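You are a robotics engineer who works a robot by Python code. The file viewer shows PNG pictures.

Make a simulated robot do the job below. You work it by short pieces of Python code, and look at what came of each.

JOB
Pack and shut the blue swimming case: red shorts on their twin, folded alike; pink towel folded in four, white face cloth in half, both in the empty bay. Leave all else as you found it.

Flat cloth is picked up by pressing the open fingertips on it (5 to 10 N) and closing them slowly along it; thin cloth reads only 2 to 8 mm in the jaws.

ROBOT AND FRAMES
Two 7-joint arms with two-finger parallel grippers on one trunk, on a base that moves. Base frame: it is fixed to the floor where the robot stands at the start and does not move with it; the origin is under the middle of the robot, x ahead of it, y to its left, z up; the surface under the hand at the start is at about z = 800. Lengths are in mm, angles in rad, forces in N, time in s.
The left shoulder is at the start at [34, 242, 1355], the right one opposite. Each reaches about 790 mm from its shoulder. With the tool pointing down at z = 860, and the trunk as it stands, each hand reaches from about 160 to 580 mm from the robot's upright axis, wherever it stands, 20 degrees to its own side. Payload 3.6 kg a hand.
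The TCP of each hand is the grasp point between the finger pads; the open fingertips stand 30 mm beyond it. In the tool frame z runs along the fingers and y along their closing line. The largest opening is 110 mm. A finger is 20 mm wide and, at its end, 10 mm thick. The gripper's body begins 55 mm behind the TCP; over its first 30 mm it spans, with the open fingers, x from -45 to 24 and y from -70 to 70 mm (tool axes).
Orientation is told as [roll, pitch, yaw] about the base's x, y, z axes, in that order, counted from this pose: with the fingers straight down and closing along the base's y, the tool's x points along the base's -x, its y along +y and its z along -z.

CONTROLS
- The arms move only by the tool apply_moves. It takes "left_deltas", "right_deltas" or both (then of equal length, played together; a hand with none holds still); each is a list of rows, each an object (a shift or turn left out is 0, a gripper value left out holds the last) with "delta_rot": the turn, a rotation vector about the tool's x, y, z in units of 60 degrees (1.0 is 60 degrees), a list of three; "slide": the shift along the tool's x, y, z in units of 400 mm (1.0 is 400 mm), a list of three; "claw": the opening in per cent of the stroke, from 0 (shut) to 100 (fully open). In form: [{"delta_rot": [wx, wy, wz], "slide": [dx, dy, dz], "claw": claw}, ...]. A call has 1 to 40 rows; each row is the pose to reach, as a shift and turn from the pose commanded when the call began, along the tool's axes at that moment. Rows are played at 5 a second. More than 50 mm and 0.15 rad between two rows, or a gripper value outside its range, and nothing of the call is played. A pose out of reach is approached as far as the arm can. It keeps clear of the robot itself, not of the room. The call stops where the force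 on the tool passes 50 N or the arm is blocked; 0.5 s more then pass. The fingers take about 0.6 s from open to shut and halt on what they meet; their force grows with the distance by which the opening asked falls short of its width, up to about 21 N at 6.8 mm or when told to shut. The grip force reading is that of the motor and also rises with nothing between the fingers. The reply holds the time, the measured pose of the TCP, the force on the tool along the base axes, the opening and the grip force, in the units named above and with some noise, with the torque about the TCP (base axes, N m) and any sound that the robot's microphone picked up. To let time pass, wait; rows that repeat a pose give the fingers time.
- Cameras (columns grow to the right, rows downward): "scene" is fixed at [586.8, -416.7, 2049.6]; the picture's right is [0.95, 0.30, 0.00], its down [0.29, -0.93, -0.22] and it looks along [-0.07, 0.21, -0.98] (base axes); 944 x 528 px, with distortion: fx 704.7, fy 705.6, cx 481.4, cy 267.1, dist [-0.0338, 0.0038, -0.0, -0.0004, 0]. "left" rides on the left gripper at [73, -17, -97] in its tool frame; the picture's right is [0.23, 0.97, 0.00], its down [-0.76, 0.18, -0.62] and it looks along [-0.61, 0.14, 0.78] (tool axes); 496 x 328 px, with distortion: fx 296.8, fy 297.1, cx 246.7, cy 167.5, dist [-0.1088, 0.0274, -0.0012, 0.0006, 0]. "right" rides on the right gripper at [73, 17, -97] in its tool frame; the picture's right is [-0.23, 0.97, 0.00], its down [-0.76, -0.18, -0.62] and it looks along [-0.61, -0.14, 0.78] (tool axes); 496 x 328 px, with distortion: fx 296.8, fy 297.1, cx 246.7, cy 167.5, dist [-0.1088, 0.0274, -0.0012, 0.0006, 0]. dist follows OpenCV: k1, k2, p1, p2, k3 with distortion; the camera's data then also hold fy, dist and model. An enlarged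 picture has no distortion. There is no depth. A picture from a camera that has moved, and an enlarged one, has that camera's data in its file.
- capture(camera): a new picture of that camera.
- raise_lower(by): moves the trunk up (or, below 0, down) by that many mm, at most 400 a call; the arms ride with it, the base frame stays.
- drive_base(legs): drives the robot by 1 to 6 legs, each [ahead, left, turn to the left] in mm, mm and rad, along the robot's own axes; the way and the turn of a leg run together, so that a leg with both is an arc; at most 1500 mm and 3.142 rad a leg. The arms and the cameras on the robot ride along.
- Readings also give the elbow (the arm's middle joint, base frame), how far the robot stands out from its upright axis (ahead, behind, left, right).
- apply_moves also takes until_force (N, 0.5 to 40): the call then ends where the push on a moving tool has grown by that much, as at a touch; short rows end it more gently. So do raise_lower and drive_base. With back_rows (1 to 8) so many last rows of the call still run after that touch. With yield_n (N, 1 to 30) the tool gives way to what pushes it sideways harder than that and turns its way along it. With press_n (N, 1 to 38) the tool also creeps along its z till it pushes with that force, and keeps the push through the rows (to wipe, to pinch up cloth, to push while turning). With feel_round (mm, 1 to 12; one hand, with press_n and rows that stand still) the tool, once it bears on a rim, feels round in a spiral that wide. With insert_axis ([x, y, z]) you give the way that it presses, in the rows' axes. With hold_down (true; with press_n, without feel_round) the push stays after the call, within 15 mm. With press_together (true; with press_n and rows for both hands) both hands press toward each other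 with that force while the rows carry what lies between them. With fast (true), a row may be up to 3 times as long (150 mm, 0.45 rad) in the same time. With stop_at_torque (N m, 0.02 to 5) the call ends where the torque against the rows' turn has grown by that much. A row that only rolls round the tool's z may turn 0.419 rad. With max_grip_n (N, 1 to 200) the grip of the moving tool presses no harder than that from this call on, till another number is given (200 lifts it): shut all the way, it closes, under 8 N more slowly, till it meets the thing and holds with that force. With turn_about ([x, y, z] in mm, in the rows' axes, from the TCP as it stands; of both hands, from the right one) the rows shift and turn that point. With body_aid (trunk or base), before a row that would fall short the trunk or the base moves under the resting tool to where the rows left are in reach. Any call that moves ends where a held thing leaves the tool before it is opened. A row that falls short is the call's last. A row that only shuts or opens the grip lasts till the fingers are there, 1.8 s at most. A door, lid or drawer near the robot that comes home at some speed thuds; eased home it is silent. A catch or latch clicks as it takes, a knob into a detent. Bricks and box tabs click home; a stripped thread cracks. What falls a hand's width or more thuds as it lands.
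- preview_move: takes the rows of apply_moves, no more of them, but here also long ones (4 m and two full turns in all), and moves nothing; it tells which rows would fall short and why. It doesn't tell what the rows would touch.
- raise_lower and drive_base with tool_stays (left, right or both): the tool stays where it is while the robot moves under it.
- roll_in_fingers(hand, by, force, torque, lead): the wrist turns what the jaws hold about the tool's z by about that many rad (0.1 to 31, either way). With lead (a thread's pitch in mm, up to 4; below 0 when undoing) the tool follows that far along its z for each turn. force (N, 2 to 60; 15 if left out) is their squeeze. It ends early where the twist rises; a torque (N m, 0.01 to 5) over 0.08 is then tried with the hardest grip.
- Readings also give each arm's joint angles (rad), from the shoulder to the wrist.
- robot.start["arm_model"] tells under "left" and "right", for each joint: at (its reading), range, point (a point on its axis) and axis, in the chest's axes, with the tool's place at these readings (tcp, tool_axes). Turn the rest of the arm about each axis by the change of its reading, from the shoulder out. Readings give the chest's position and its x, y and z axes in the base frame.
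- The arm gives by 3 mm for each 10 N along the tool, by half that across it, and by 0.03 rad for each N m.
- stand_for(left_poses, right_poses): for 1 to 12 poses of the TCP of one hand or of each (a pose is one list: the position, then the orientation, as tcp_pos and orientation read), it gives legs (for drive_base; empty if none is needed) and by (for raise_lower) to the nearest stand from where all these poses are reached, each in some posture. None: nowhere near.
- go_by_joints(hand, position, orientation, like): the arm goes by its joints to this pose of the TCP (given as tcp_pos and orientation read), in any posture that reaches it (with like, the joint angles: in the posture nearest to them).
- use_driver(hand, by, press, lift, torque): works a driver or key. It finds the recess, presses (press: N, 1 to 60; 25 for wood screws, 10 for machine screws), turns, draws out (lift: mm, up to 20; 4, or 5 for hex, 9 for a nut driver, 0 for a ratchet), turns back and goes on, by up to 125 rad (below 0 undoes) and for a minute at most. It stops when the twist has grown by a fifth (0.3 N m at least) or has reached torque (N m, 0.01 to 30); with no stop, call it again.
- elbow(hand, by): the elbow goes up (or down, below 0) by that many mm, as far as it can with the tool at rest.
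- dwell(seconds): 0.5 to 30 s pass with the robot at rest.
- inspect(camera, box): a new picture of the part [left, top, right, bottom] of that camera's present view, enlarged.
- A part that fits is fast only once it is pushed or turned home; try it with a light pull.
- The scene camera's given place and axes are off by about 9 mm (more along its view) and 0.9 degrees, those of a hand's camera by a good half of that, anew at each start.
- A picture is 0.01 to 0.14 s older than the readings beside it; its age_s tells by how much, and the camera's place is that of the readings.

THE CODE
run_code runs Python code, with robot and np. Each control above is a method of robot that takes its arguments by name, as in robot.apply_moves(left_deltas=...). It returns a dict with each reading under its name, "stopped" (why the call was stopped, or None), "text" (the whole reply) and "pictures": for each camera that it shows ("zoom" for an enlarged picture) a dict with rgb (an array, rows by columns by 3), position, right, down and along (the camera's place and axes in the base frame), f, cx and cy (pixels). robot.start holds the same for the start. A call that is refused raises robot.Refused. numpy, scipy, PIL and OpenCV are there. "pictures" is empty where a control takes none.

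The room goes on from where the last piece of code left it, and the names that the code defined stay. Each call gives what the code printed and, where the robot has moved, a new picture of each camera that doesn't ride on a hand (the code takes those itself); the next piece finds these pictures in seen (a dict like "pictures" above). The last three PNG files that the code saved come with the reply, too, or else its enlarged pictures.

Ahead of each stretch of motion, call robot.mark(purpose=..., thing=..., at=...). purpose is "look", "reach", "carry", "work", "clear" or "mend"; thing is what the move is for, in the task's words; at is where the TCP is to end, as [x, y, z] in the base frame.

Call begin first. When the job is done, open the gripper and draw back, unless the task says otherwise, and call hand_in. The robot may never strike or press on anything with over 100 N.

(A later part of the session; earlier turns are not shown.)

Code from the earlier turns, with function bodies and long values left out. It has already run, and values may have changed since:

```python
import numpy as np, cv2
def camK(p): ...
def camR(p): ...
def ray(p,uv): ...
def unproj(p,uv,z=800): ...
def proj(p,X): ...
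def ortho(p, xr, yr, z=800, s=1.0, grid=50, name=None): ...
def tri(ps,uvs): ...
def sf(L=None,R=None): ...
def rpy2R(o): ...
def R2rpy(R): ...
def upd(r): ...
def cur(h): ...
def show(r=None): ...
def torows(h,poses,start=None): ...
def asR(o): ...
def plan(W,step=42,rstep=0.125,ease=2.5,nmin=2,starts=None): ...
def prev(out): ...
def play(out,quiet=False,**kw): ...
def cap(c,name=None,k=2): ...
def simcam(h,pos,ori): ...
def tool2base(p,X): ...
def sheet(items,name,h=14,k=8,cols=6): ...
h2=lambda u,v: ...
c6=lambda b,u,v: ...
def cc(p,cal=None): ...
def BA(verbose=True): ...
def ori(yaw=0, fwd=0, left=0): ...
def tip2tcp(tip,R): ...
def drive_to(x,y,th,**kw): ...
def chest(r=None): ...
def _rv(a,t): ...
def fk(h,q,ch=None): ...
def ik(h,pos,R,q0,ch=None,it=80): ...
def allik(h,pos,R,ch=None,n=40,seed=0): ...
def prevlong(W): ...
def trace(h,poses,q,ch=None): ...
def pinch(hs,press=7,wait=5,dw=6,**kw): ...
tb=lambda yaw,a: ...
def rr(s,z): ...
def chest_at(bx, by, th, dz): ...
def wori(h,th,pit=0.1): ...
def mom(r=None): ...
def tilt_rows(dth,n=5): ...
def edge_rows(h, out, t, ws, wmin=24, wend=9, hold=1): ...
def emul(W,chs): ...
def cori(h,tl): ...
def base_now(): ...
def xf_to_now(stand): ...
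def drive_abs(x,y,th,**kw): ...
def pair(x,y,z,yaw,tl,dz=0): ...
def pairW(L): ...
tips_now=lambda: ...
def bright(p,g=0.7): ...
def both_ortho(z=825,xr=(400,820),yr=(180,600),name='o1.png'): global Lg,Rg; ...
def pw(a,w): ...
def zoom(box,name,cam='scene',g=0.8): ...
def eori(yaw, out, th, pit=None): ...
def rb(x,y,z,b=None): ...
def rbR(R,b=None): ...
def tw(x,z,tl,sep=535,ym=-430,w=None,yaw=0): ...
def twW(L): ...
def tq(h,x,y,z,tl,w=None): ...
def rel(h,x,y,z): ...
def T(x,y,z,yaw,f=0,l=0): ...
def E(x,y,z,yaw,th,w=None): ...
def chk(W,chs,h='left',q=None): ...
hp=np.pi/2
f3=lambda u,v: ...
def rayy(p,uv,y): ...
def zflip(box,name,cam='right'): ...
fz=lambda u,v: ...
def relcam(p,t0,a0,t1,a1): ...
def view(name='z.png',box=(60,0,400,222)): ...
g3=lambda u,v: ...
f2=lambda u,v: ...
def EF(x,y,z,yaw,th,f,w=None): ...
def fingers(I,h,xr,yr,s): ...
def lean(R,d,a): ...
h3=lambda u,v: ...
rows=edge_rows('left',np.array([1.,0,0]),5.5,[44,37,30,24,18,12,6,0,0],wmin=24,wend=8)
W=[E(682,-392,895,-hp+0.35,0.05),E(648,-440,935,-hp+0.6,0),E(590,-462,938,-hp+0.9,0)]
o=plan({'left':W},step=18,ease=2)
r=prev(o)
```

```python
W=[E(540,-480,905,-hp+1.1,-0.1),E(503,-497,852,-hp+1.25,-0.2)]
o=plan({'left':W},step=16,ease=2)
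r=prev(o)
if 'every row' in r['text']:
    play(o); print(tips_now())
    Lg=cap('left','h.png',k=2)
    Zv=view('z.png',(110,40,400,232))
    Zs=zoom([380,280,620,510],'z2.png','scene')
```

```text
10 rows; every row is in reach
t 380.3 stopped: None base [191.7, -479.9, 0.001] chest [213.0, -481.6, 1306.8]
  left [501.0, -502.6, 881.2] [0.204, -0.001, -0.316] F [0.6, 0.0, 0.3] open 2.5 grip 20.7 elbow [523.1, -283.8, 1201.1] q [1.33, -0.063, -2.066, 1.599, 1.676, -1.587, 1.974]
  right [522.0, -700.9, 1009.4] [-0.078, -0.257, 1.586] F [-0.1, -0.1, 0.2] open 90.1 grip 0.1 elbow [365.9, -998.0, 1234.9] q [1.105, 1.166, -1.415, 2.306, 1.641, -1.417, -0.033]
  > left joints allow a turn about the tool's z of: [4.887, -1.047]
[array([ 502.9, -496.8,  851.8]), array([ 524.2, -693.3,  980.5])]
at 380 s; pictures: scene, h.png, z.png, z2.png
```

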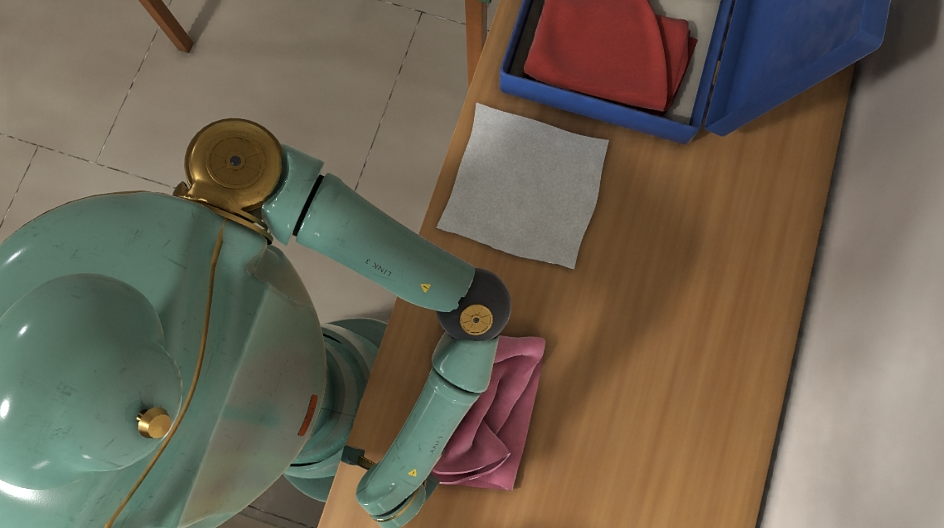

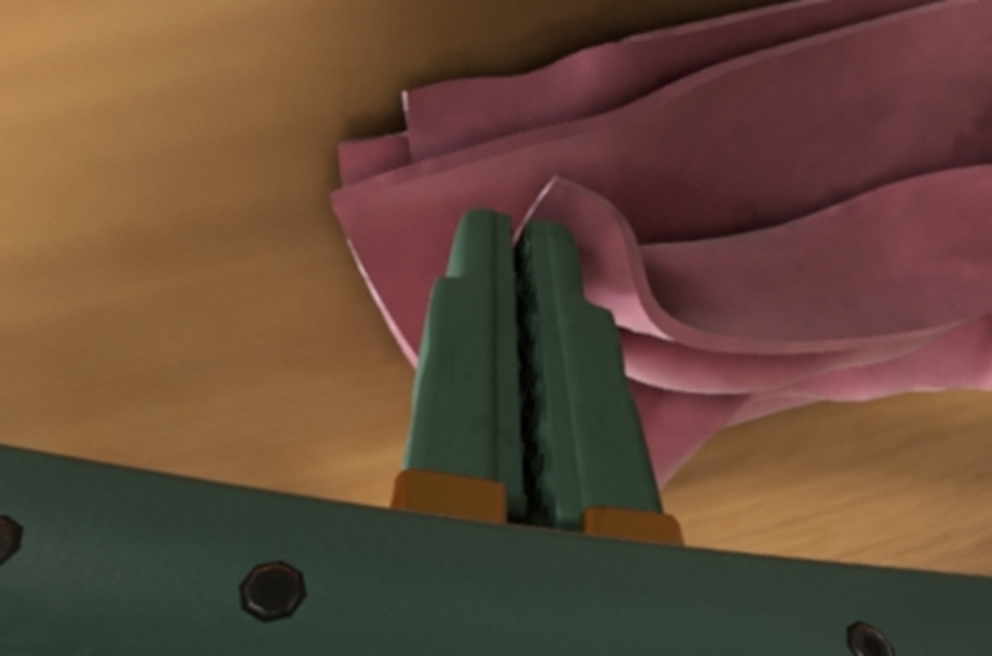

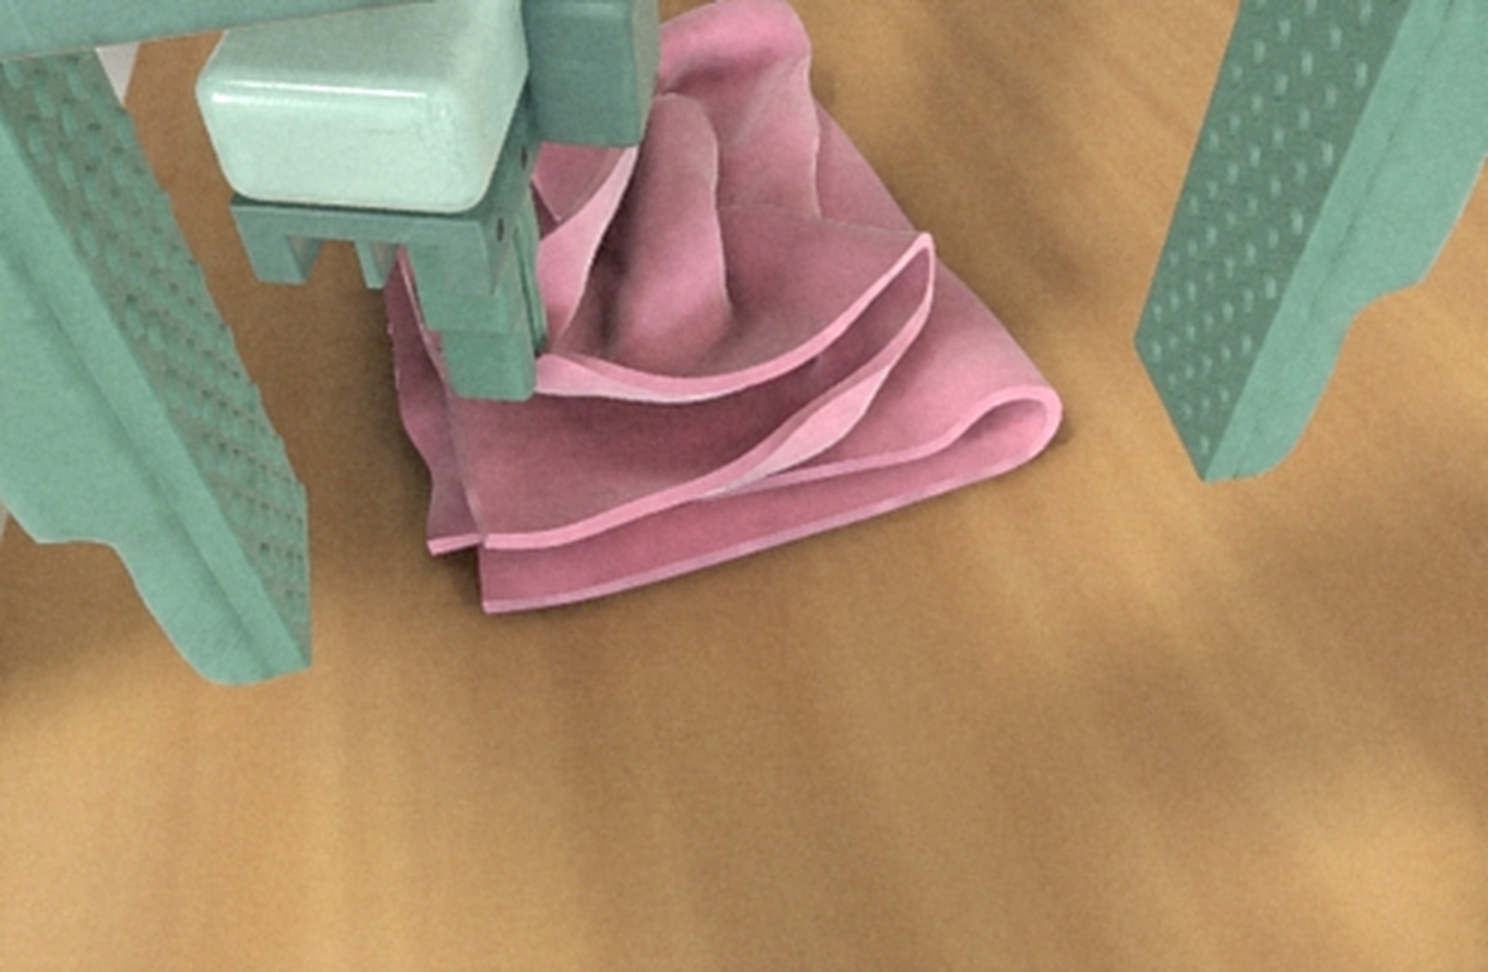

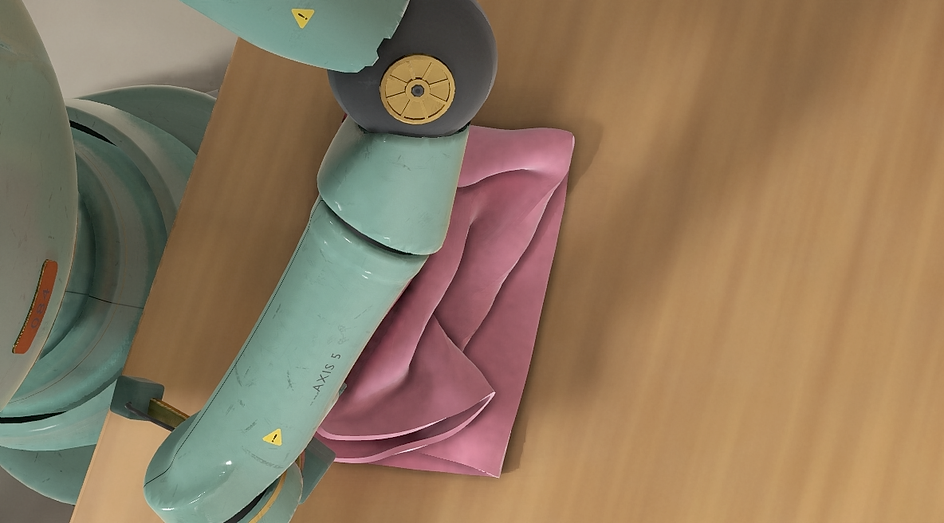

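```python
yw=-hp+1.0; dv=np.array([-0.62,-0.78,0])
robot.mark(purpose='clear',thing='pink towel',at=[640,-400,960])
o=plan({'left':[E(488,-500,845,-hp+1.1,-0.25),E(492,-499,824,yw,-0.28)]},step=10,ease=1.5)
r=prev(o)
if 'every row' in r['text']:
    play(o,quiet=True)
    b=np.array([492,-499,824.])
    rows=[E(*(b+dv*d+[0,0,dz]),yw,th,w) for d,dz,th,w in [(0,0,-0.28,12),(2,1,-0.26,24),(8,2,-0.22,30),(22,2,-0.15,30),(40,2,-0.08,30),(56,4,0,30),(66,14,0,30),(68,36,0,30)]]
    r=prev({'left':rows})
    if 'every row' in r['text']:
        play({'left':rows},quiet=True)
        o=plan({'left':[E(490,-510,915,-0.4,0,40),E(680,-400,960,-0.3,0,44)]},step=42,ease=2.5)
        r=prev(o)
        if 'every row' in r['text']:
            play(o); print(tips_now())
            Zv=view('z.png',(110,40,400,232))
            Zs=zoom([400,280,620,500],'z2.png','scene')
            ortho(cc(Zs),(430,730),(-560,-180),z=815,s=3,grid=20,name='o1.png')
```

```text
5 rows; every row is in reach
8 rows; every row is in reach
9 rows; every row is in reach
t 386.3 stopped: None base [191.7, -479.9, 0.001] chest [213.1, -481.6, 1306.8]
  left [681.4, -401.1, 990.6] [-0.003, 0.007, -0.304] F [0.6, -0.2, 0.3] open 43.5 grip 0.0 elbow [533.1, -166.0, 1260.9] q [1.504, 0.326, -1.787, 1.414, 1.95, -1.548, 1.258]
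  right [522.0, -700.9, 1009.4] [-0.078, -0.257, 1.586] F [-0.1, 0.0, 0.2] open 90.1 grip 0.0 elbow [365.9, -998.0, 1234.9] q [1.105, 1.166, -1.415, 2.306, 1.641, -1.417, -0.033]
  > left joints allow a turn about the tool's z of: [4.363, -2.094]
[array([ 681.2, -401.1,  960.6]), array([ 524.2, -693.3,  980.5])]
at 386 s; pictures: scene, z.png, z2.png, o1.png
```

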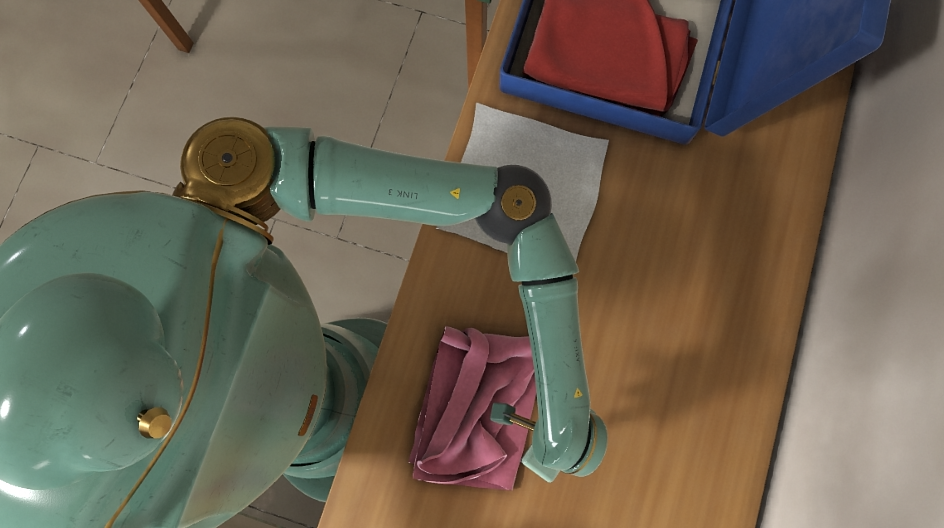

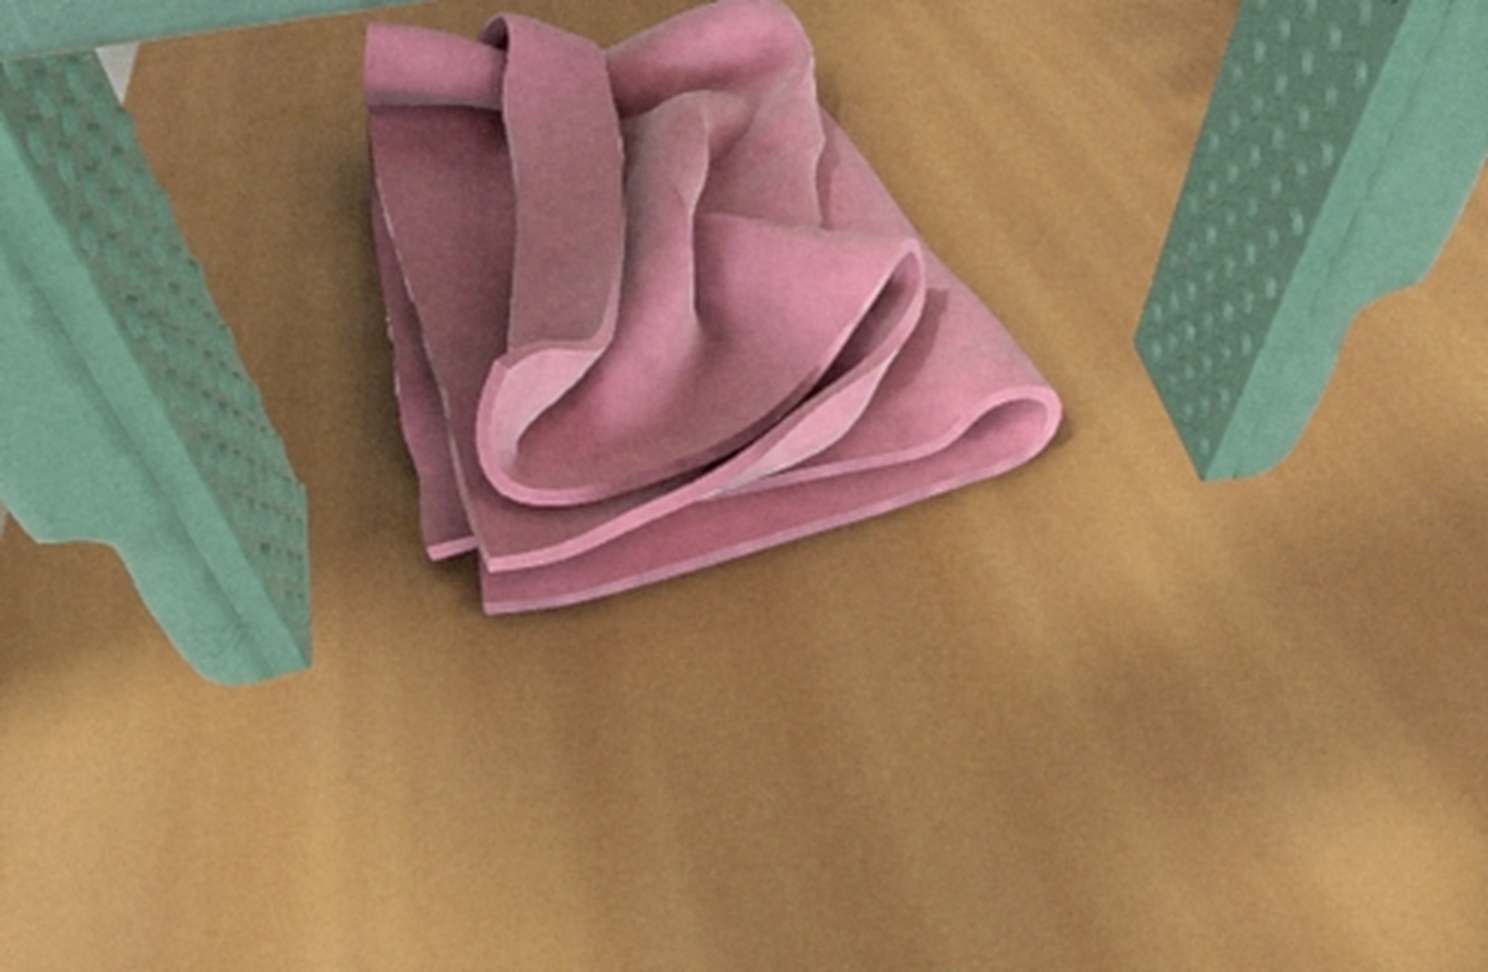

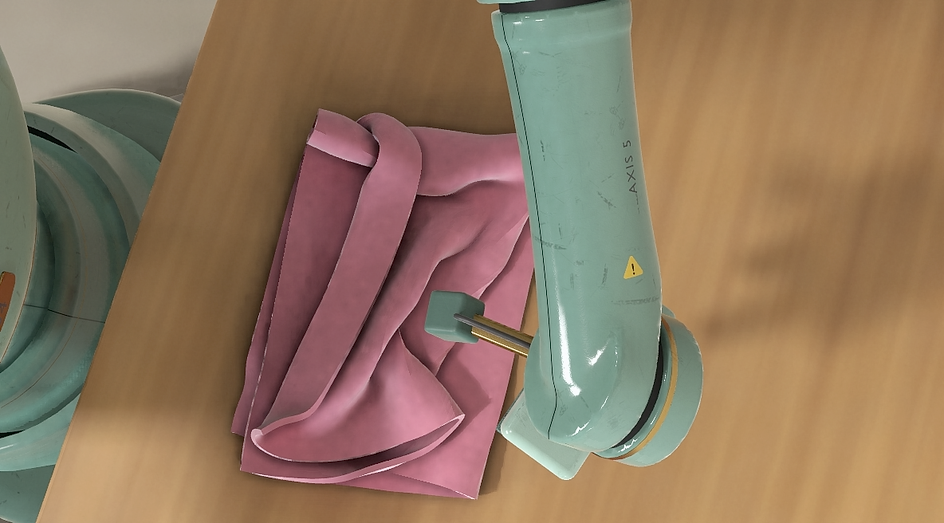

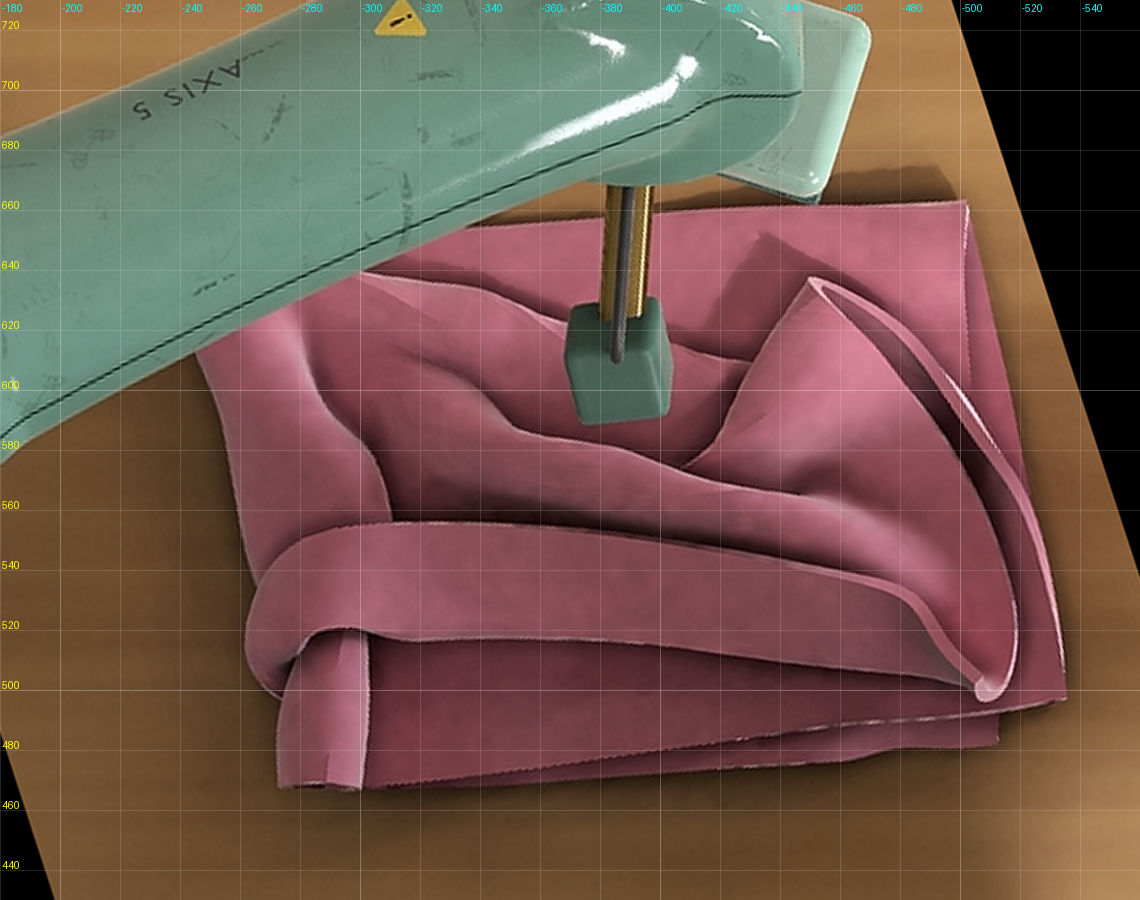

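```python
for n,a,b in [('fin tip',(465,418),(915,243)),('fin fold base',(400,333),(700,215)),('edge mid',(400,466),(800,450)),('margin corner',(315,412),(605,345)),('margin crease end',(255,435),(503,360)),('low corner',(478,497),(1060,405))]:
    P,e=tri([cc(Zs),cc(Zv)],[a,g3(*b)]); print(n,P.round(),np.round(e[0],1))
```

```text
fin tip [ 633. -449.  841.] 5.3
fin fold base [ 572. -409.  834.] 4.4
edge mid [ 593. -495.  804.] 12.0
margin corner [ 532. -479.  839.] 4.1
margin crease end [ 502. -506.  859.] 1.2
low corner [ 662. -499.  812.] 2.8
at 386 s; pictures: none, as the robot has not moved
```

```python
robot.mark(purpose='mend',thing='pink towel',at=[625,-458,854])
o=plan({'left':[E(632,-455,875,-0.05,0,78),E(625,-458,824,0,0,78)]},step=28,ease=2.5)
r=prev(o)
if 'every row' in r['text']:
    play(o); print(tips_now())
    Lg=cap('left','h.png',k=3)
    Zv=view('z.png',(110,40,400,232))
```

```text
8 rows; every row is in reach
t 388.5 stopped: None base [191.7, -479.9, 0.001] chest [213.0, -481.5, 1306.8]
  left [625.0, -457.9, 853.2] [0.005, -0.007, 0.002] F [0.4, -0.2, 0.2] open 78.5 grip 0.0 elbow [518.0, -226.0, 1179.1] q [1.246, 0.129, -1.902, 1.258, 1.648, -1.311, 1.628]
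  right [522.0, -700.8, 1009.4] [-0.078, -0.257, 1.586] F [-0.1, -0.3, 0.0] open 90.1 grip 0.2 elbow [365.9, -998.0, 1234.9] q [1.105, 1.166, -1.415, 2.306, 1.641, -1.417, -0.033]
  > left joints allow a turn about the tool's z of: [4.538, -1.396]
[array([ 625.2, -457.7,  823.2]), array([ 524.2, -693.2,  980.5])]
at 389 s; pictures: scene, h.png, z.png
```

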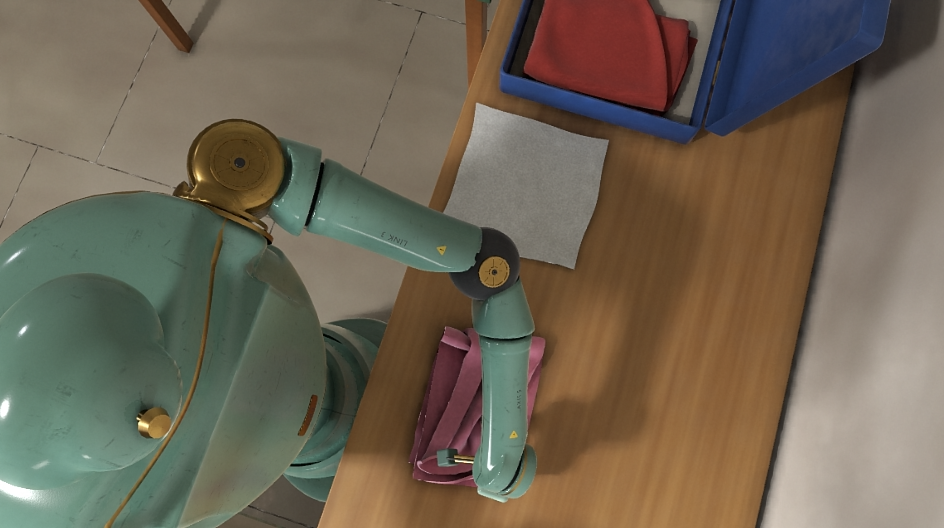

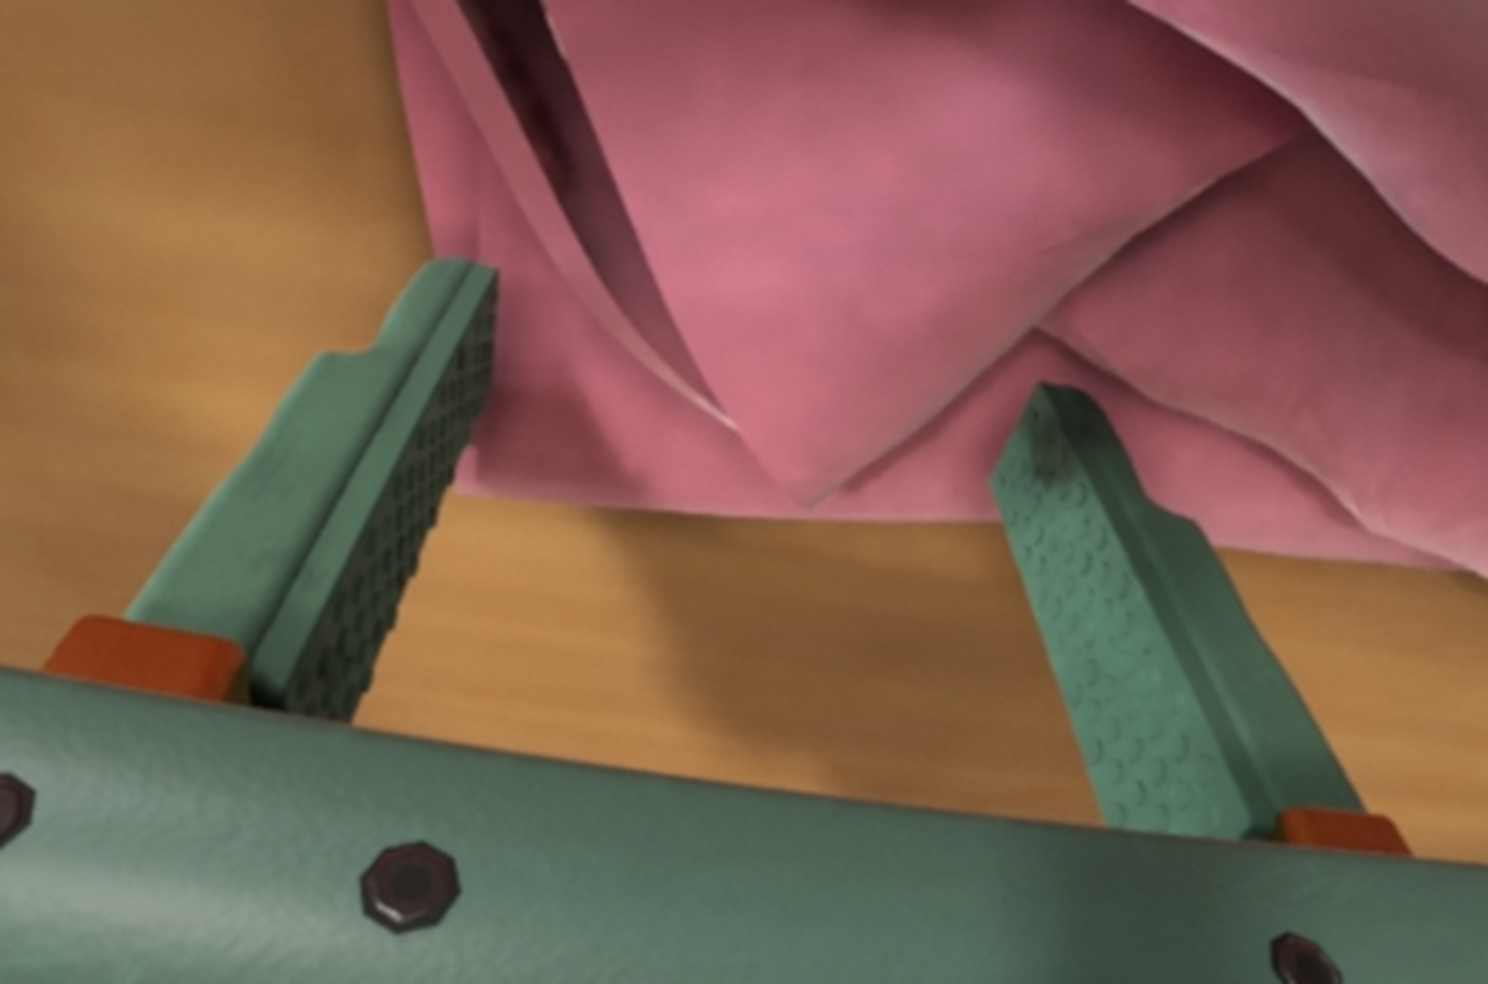

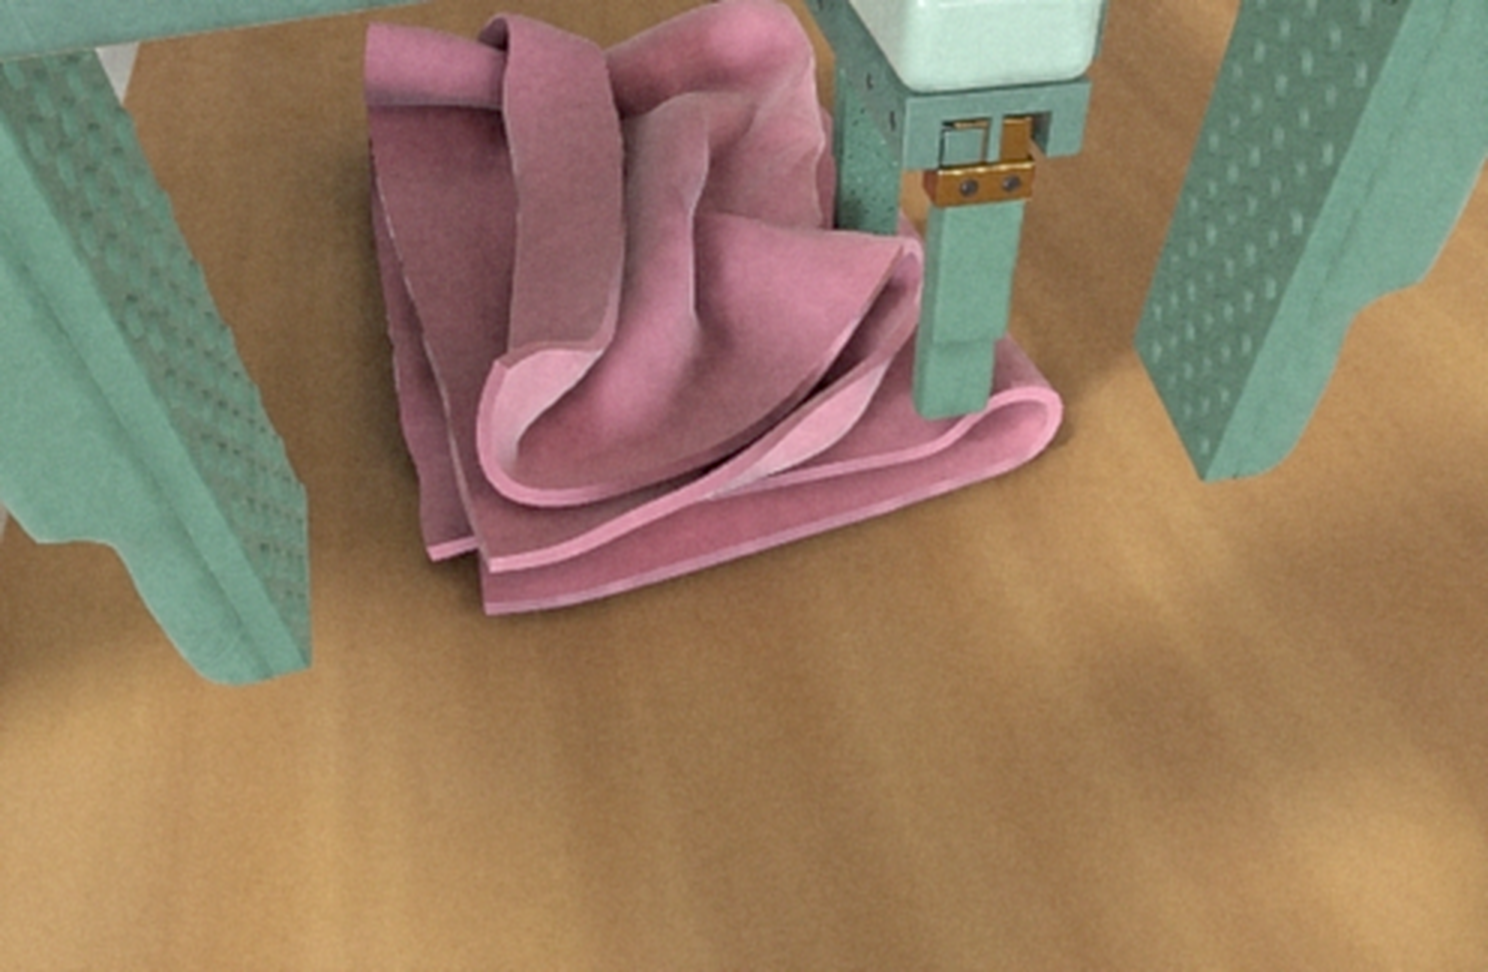

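```python
rows=[E(625-i*0.8,-458+i*0.5,823.5,0,0,w) for i,w in enumerate([66,52,38,26,14,4,0,0])]
r=play({'left':rows}); Lg=cap('left')
if r['left_opening']>2:
    o=plan({'left':[E(632,-465,850,-0.2,0),E(662,-503,858,-0.7,0)]},step=12,ease=2)
    r=prev(o)
    if 'every row' in r['text']: play(o); print(tips_now())
Lg=cap('left','h.png',k=2)
Zv=view('z.png',(110,40,400,232))
Zs=zoom([400,280,620,500],'z2.png','scene')
```

```text
t 392.0 stopped: None base [191.7, -479.9, 0.001] chest [213.1, -481.6, 1306.8]
  left [619.9, -454.7, 854.2] [-0.002, 0.002, 0.0] F [0.7, -0.5, 0.4] open 4.6 grip 21.3 elbow [518.0, -219.0, 1180.1] q [1.248, 0.15, -1.902, 1.292, 1.646, -1.309, 1.635]
  right [522.0, -700.9, 1009.3] [-0.078, -0.257, 1.586] F [-0.2, -0.1, 0.1] open 90.1 grip 0.2 elbow [365.9, -998.0, 1234.9] q [1.105, 1.166, -1.415, 2.306, 1.641, -1.417, -0.033]
  > left joints allow a turn about the tool's z of: [4.538, -1.396]
8 rows; every row is in reach
t 394.1 stopped: None base [191.7, -479.9, 0.001] chest [213.0, -481.5, 1306.8]
  left [661.8, -502.5, 887.4] [0.003, 0.004, -0.698] F [0.3, 0.0, 0.1] open 4.6 grip 20.8 elbow [518.9, -276.1, 1186.0] q [1.258, -0.026, -1.787, 1.012, 1.754, -1.435, 0.833]
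  right [522.0, -700.8, 1009.4] [-0.078, -0.257, 1.586] F [-0.1, -0.2, 0.0] open 90.1 grip 0.1 elbow [365.9, -998.0, 1234.9] q [1.105, 1.166, -1.415, 2.306, 1.641, -1.417, -0.033]
  > left joints allow a turn about the tool's z of: [3.84, -2.443]
[array([ 661.8, -502.4,  857.4]), array([ 524.2, -693.2,  980.5])]
at 394 s; pictures: scene, h.png, z.png, z2.png
```

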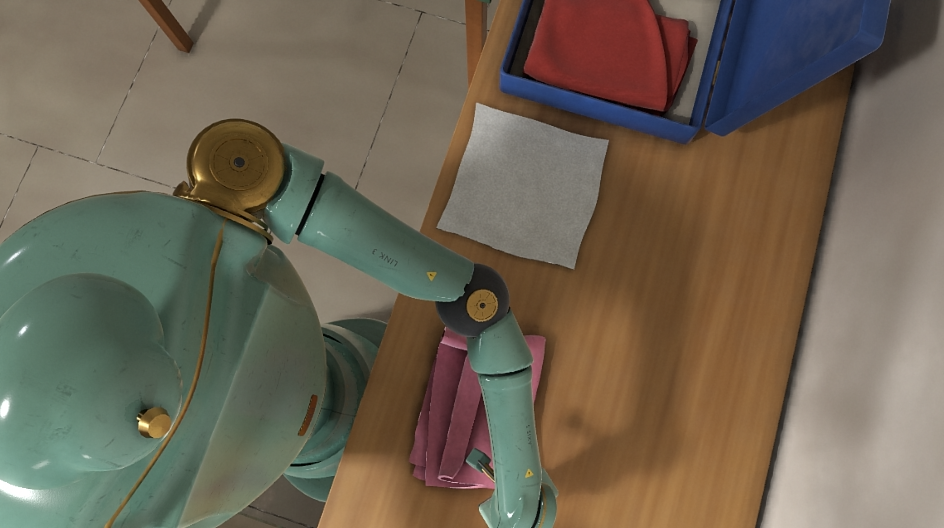

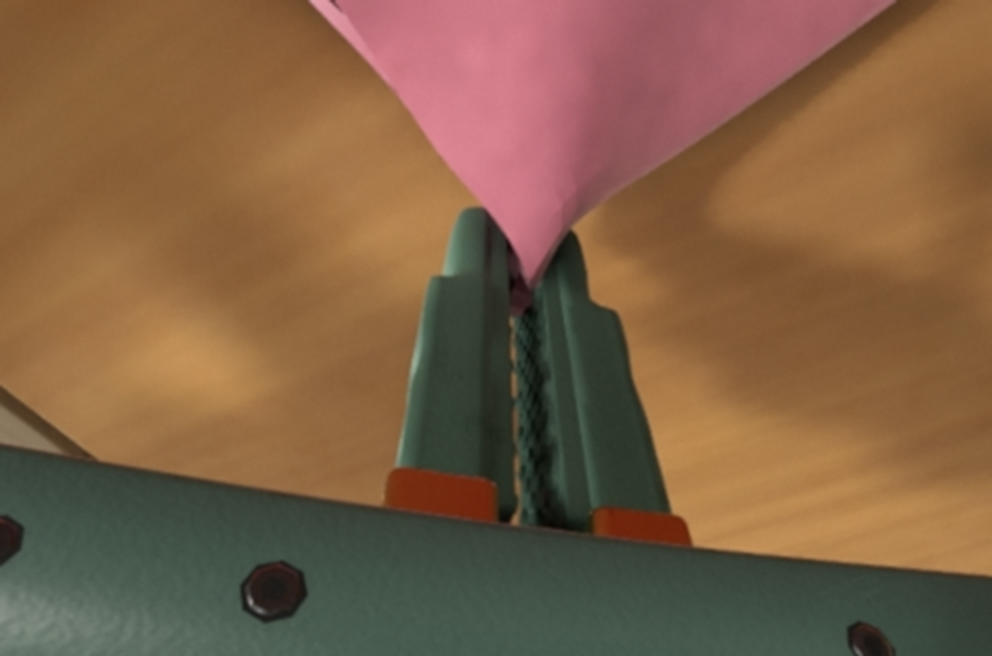

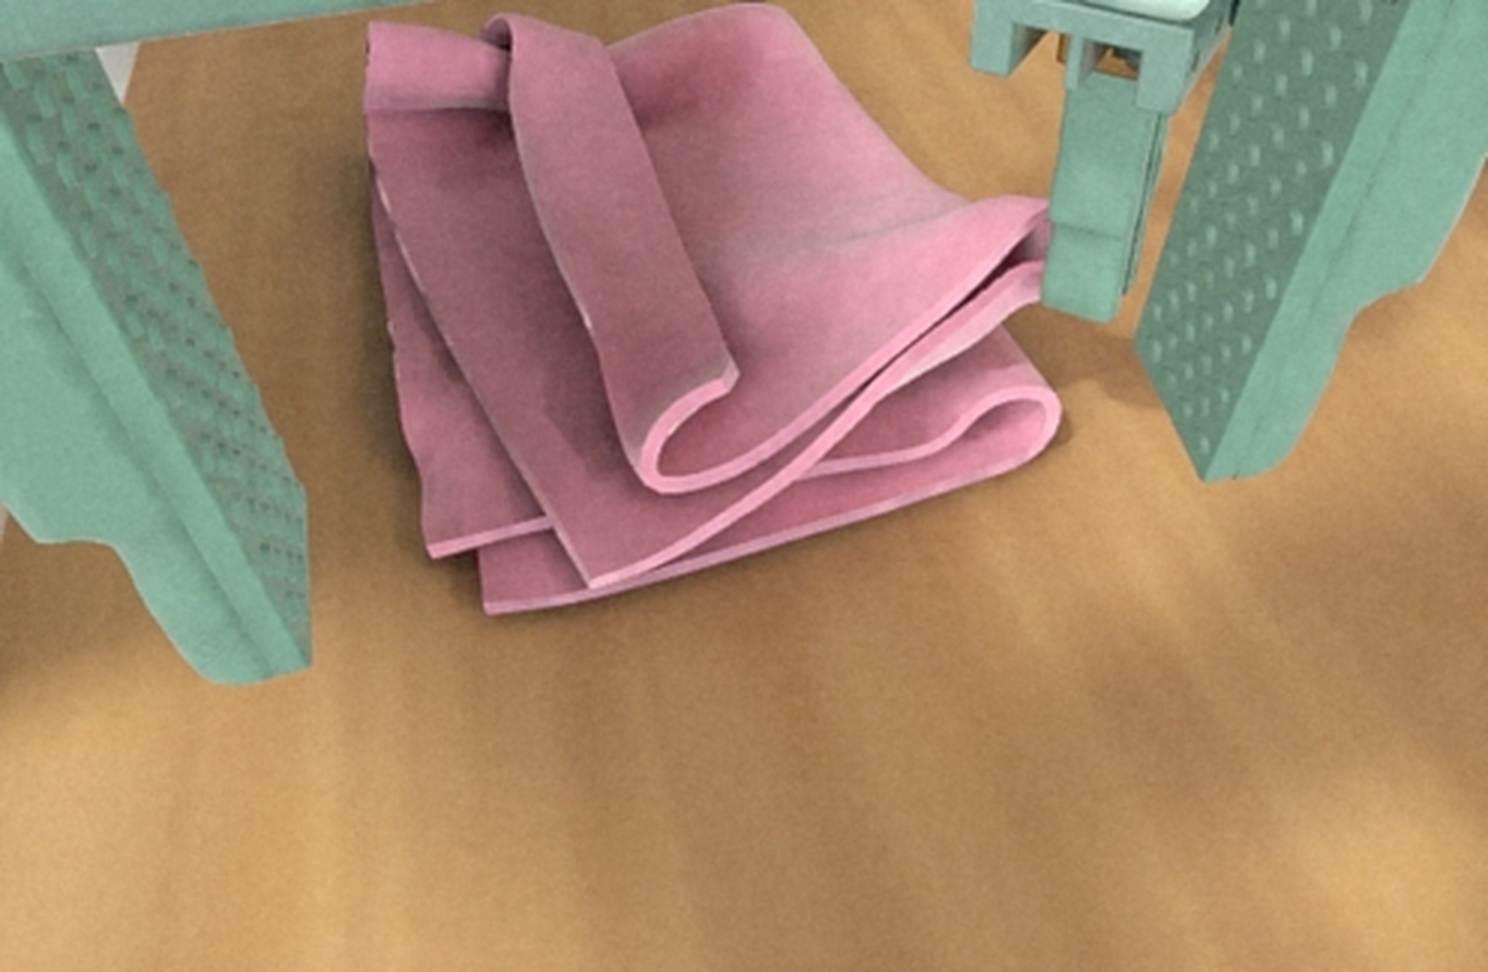

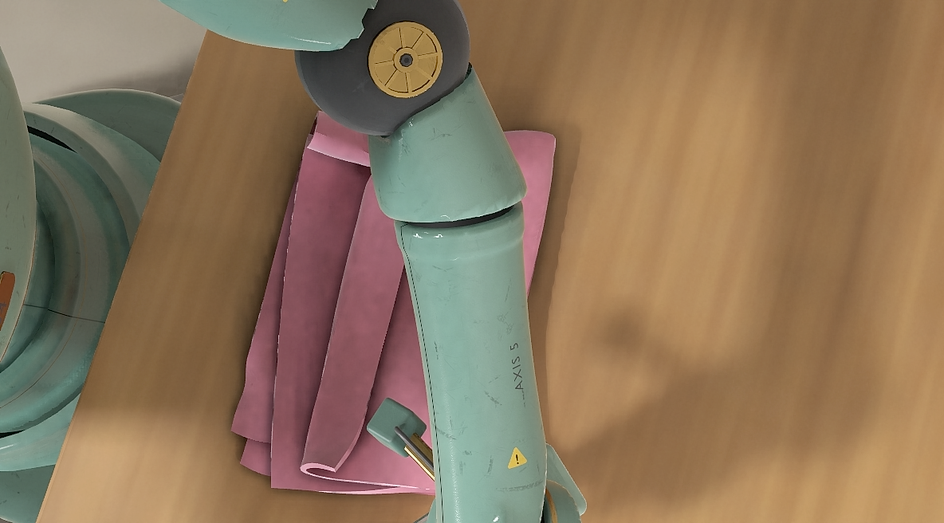

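```python
robot.mark(purpose='clear',thing='pink towel',at=[600,-470,930])
o=plan({'left':[E(650,-498,820,-0.7,0)]},step=12,ease=1.5)
o['left']+=[E(650,-498,820,-0.7,0,w) for w in (14,30,44,48)]
r=prev(o)
if 'every row' in r['text']:
    play(o,quiet=True)
    o=plan({'left':[E(660,-505,860,-0.7,0,48),E(640,-480,915,-0.35,0,52)]},step=30,ease=2)
    play(o); print(tips_now())
    Zv=view('z.png',(110,40,400,232))
    Zs=zoom([400,280,620,500],'z2.png','scene')
    ortho(cc(Zs),(430,730),(-560,-180),z=815,s=3,grid=20,name='o1.png')
```

```text
8 rows; every row is in reach
t 398.0 stopped: None base [191.7, -479.9, 0.001] chest [213.1, -481.8, 1306.1]
  left [638.9, -479.7, 944.6] [0.002, -0.005, -0.344] F [0.4, -0.3, 0.2] open 50.8 grip 0.1 elbow [536.1, -225.2, 1229.1] q [1.412, 0.133, -1.827, 1.377, 1.826, -1.484, 1.382]
  right [522.0, -701.0, 1009.3] [-0.078, -0.257, 1.586] F [0.1, -0.2, 0.1] open 90.1 grip 0.0 elbow [365.9, -998.2, 1234.0] q [1.107, 1.168, -1.415, 2.307, 1.644, -1.419, -0.033]
  > left joints allow a turn about the tool's z of: [4.363, -1.92]
[array([ 639.1, -479.7,  914.6]), array([ 524.2, -693.4,  980.4])]
at 398 s; pictures: scene, z.png, z2.png, o1.png
```

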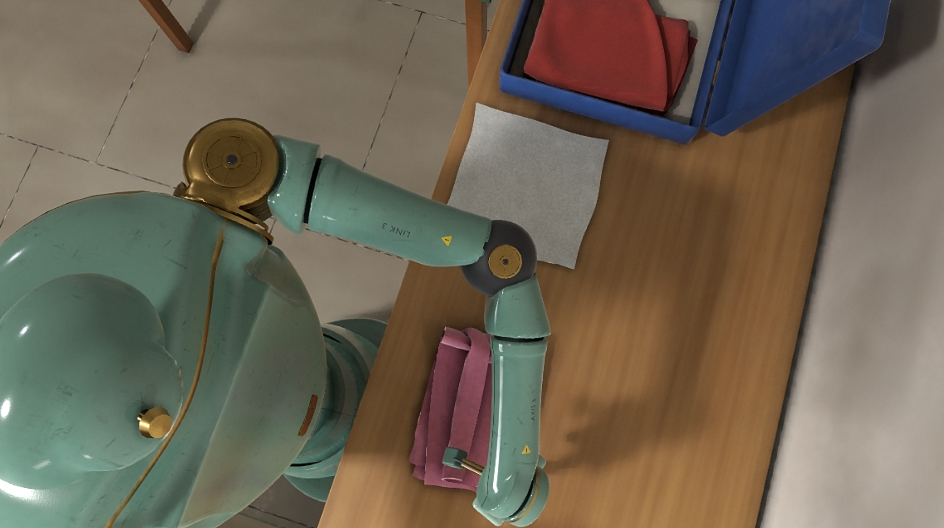

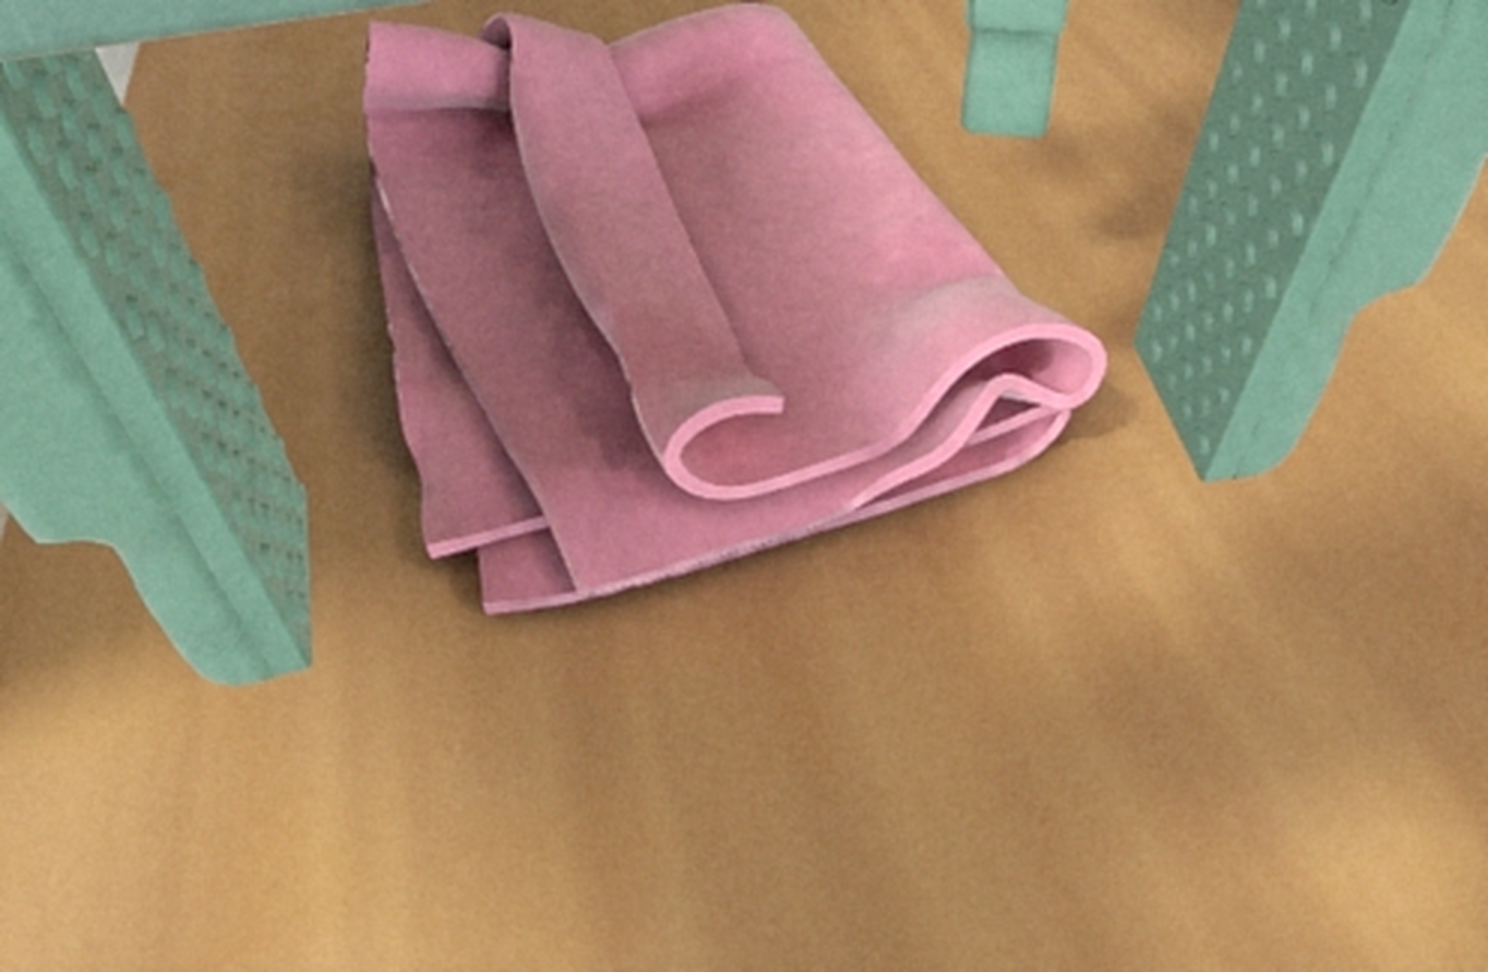

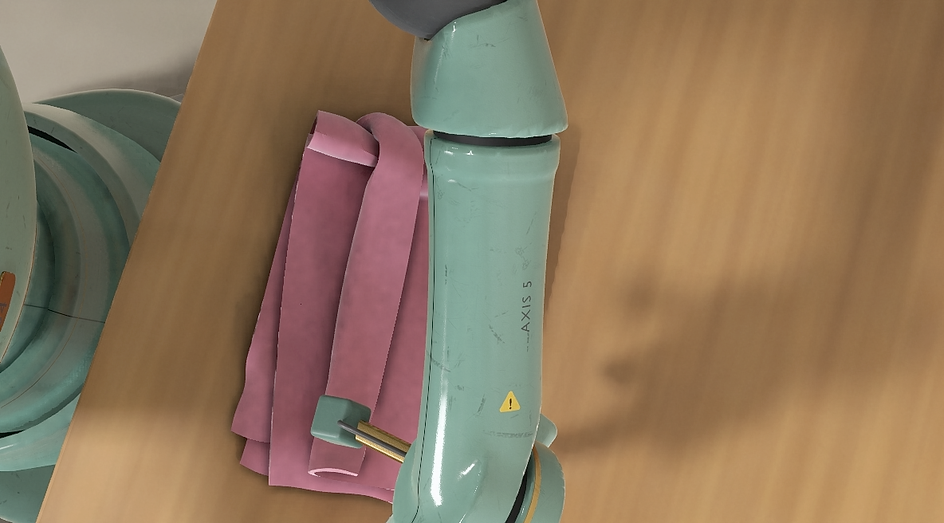

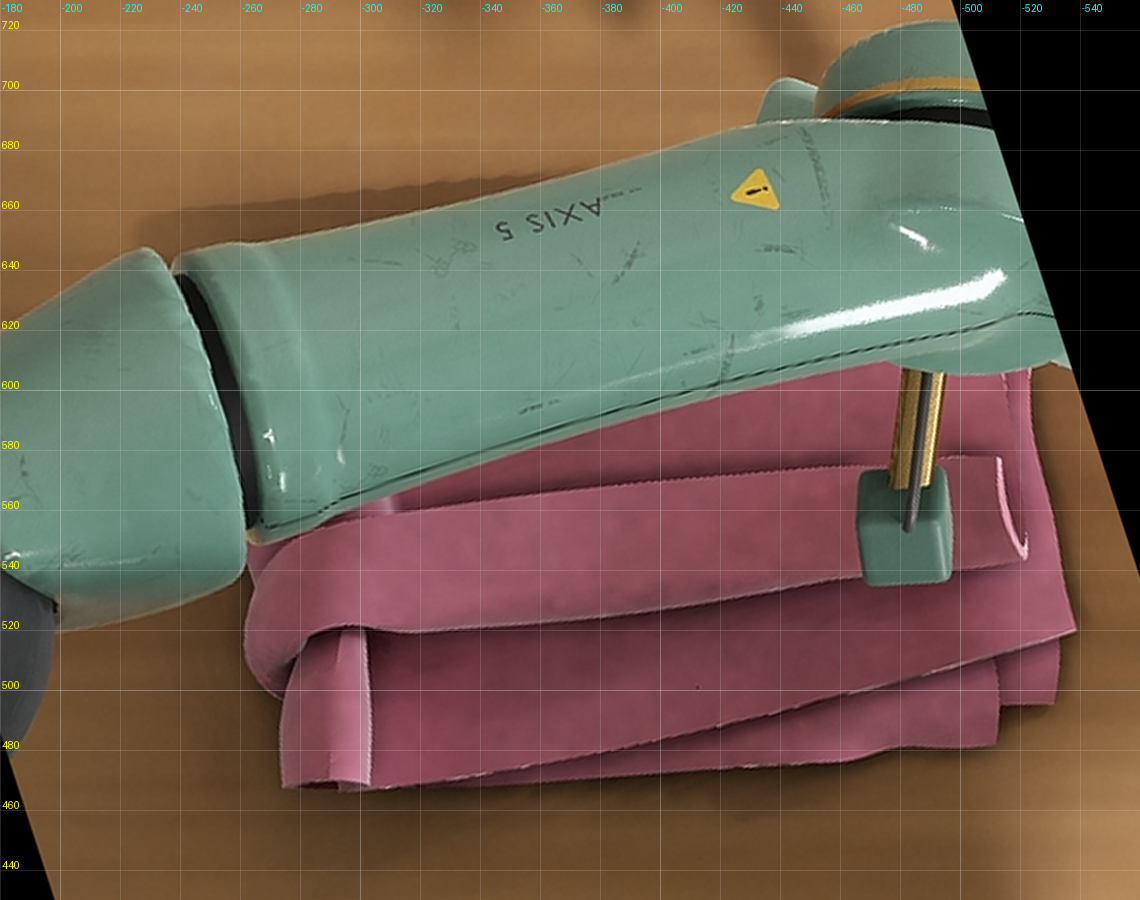

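```python
z1=zoom([400,280,620,500],'a1','scene')
v1=view('a2',(110,40,400,232))
pl=cap('left','a3',2)
print(cur('left')); print(cur('right'))
```

```text
Traceback (most recent call last):
  File "code153", line 1, in <module>
    z1=zoom([400,280,620,500],'a1','scene')
  File "code54", line 6, in zoom
    I.save(name); return Z
    ~~~~~~^^^^^^
ValueError: unknown file extension:
at 398 s; pictures: 638_zoom.png
```

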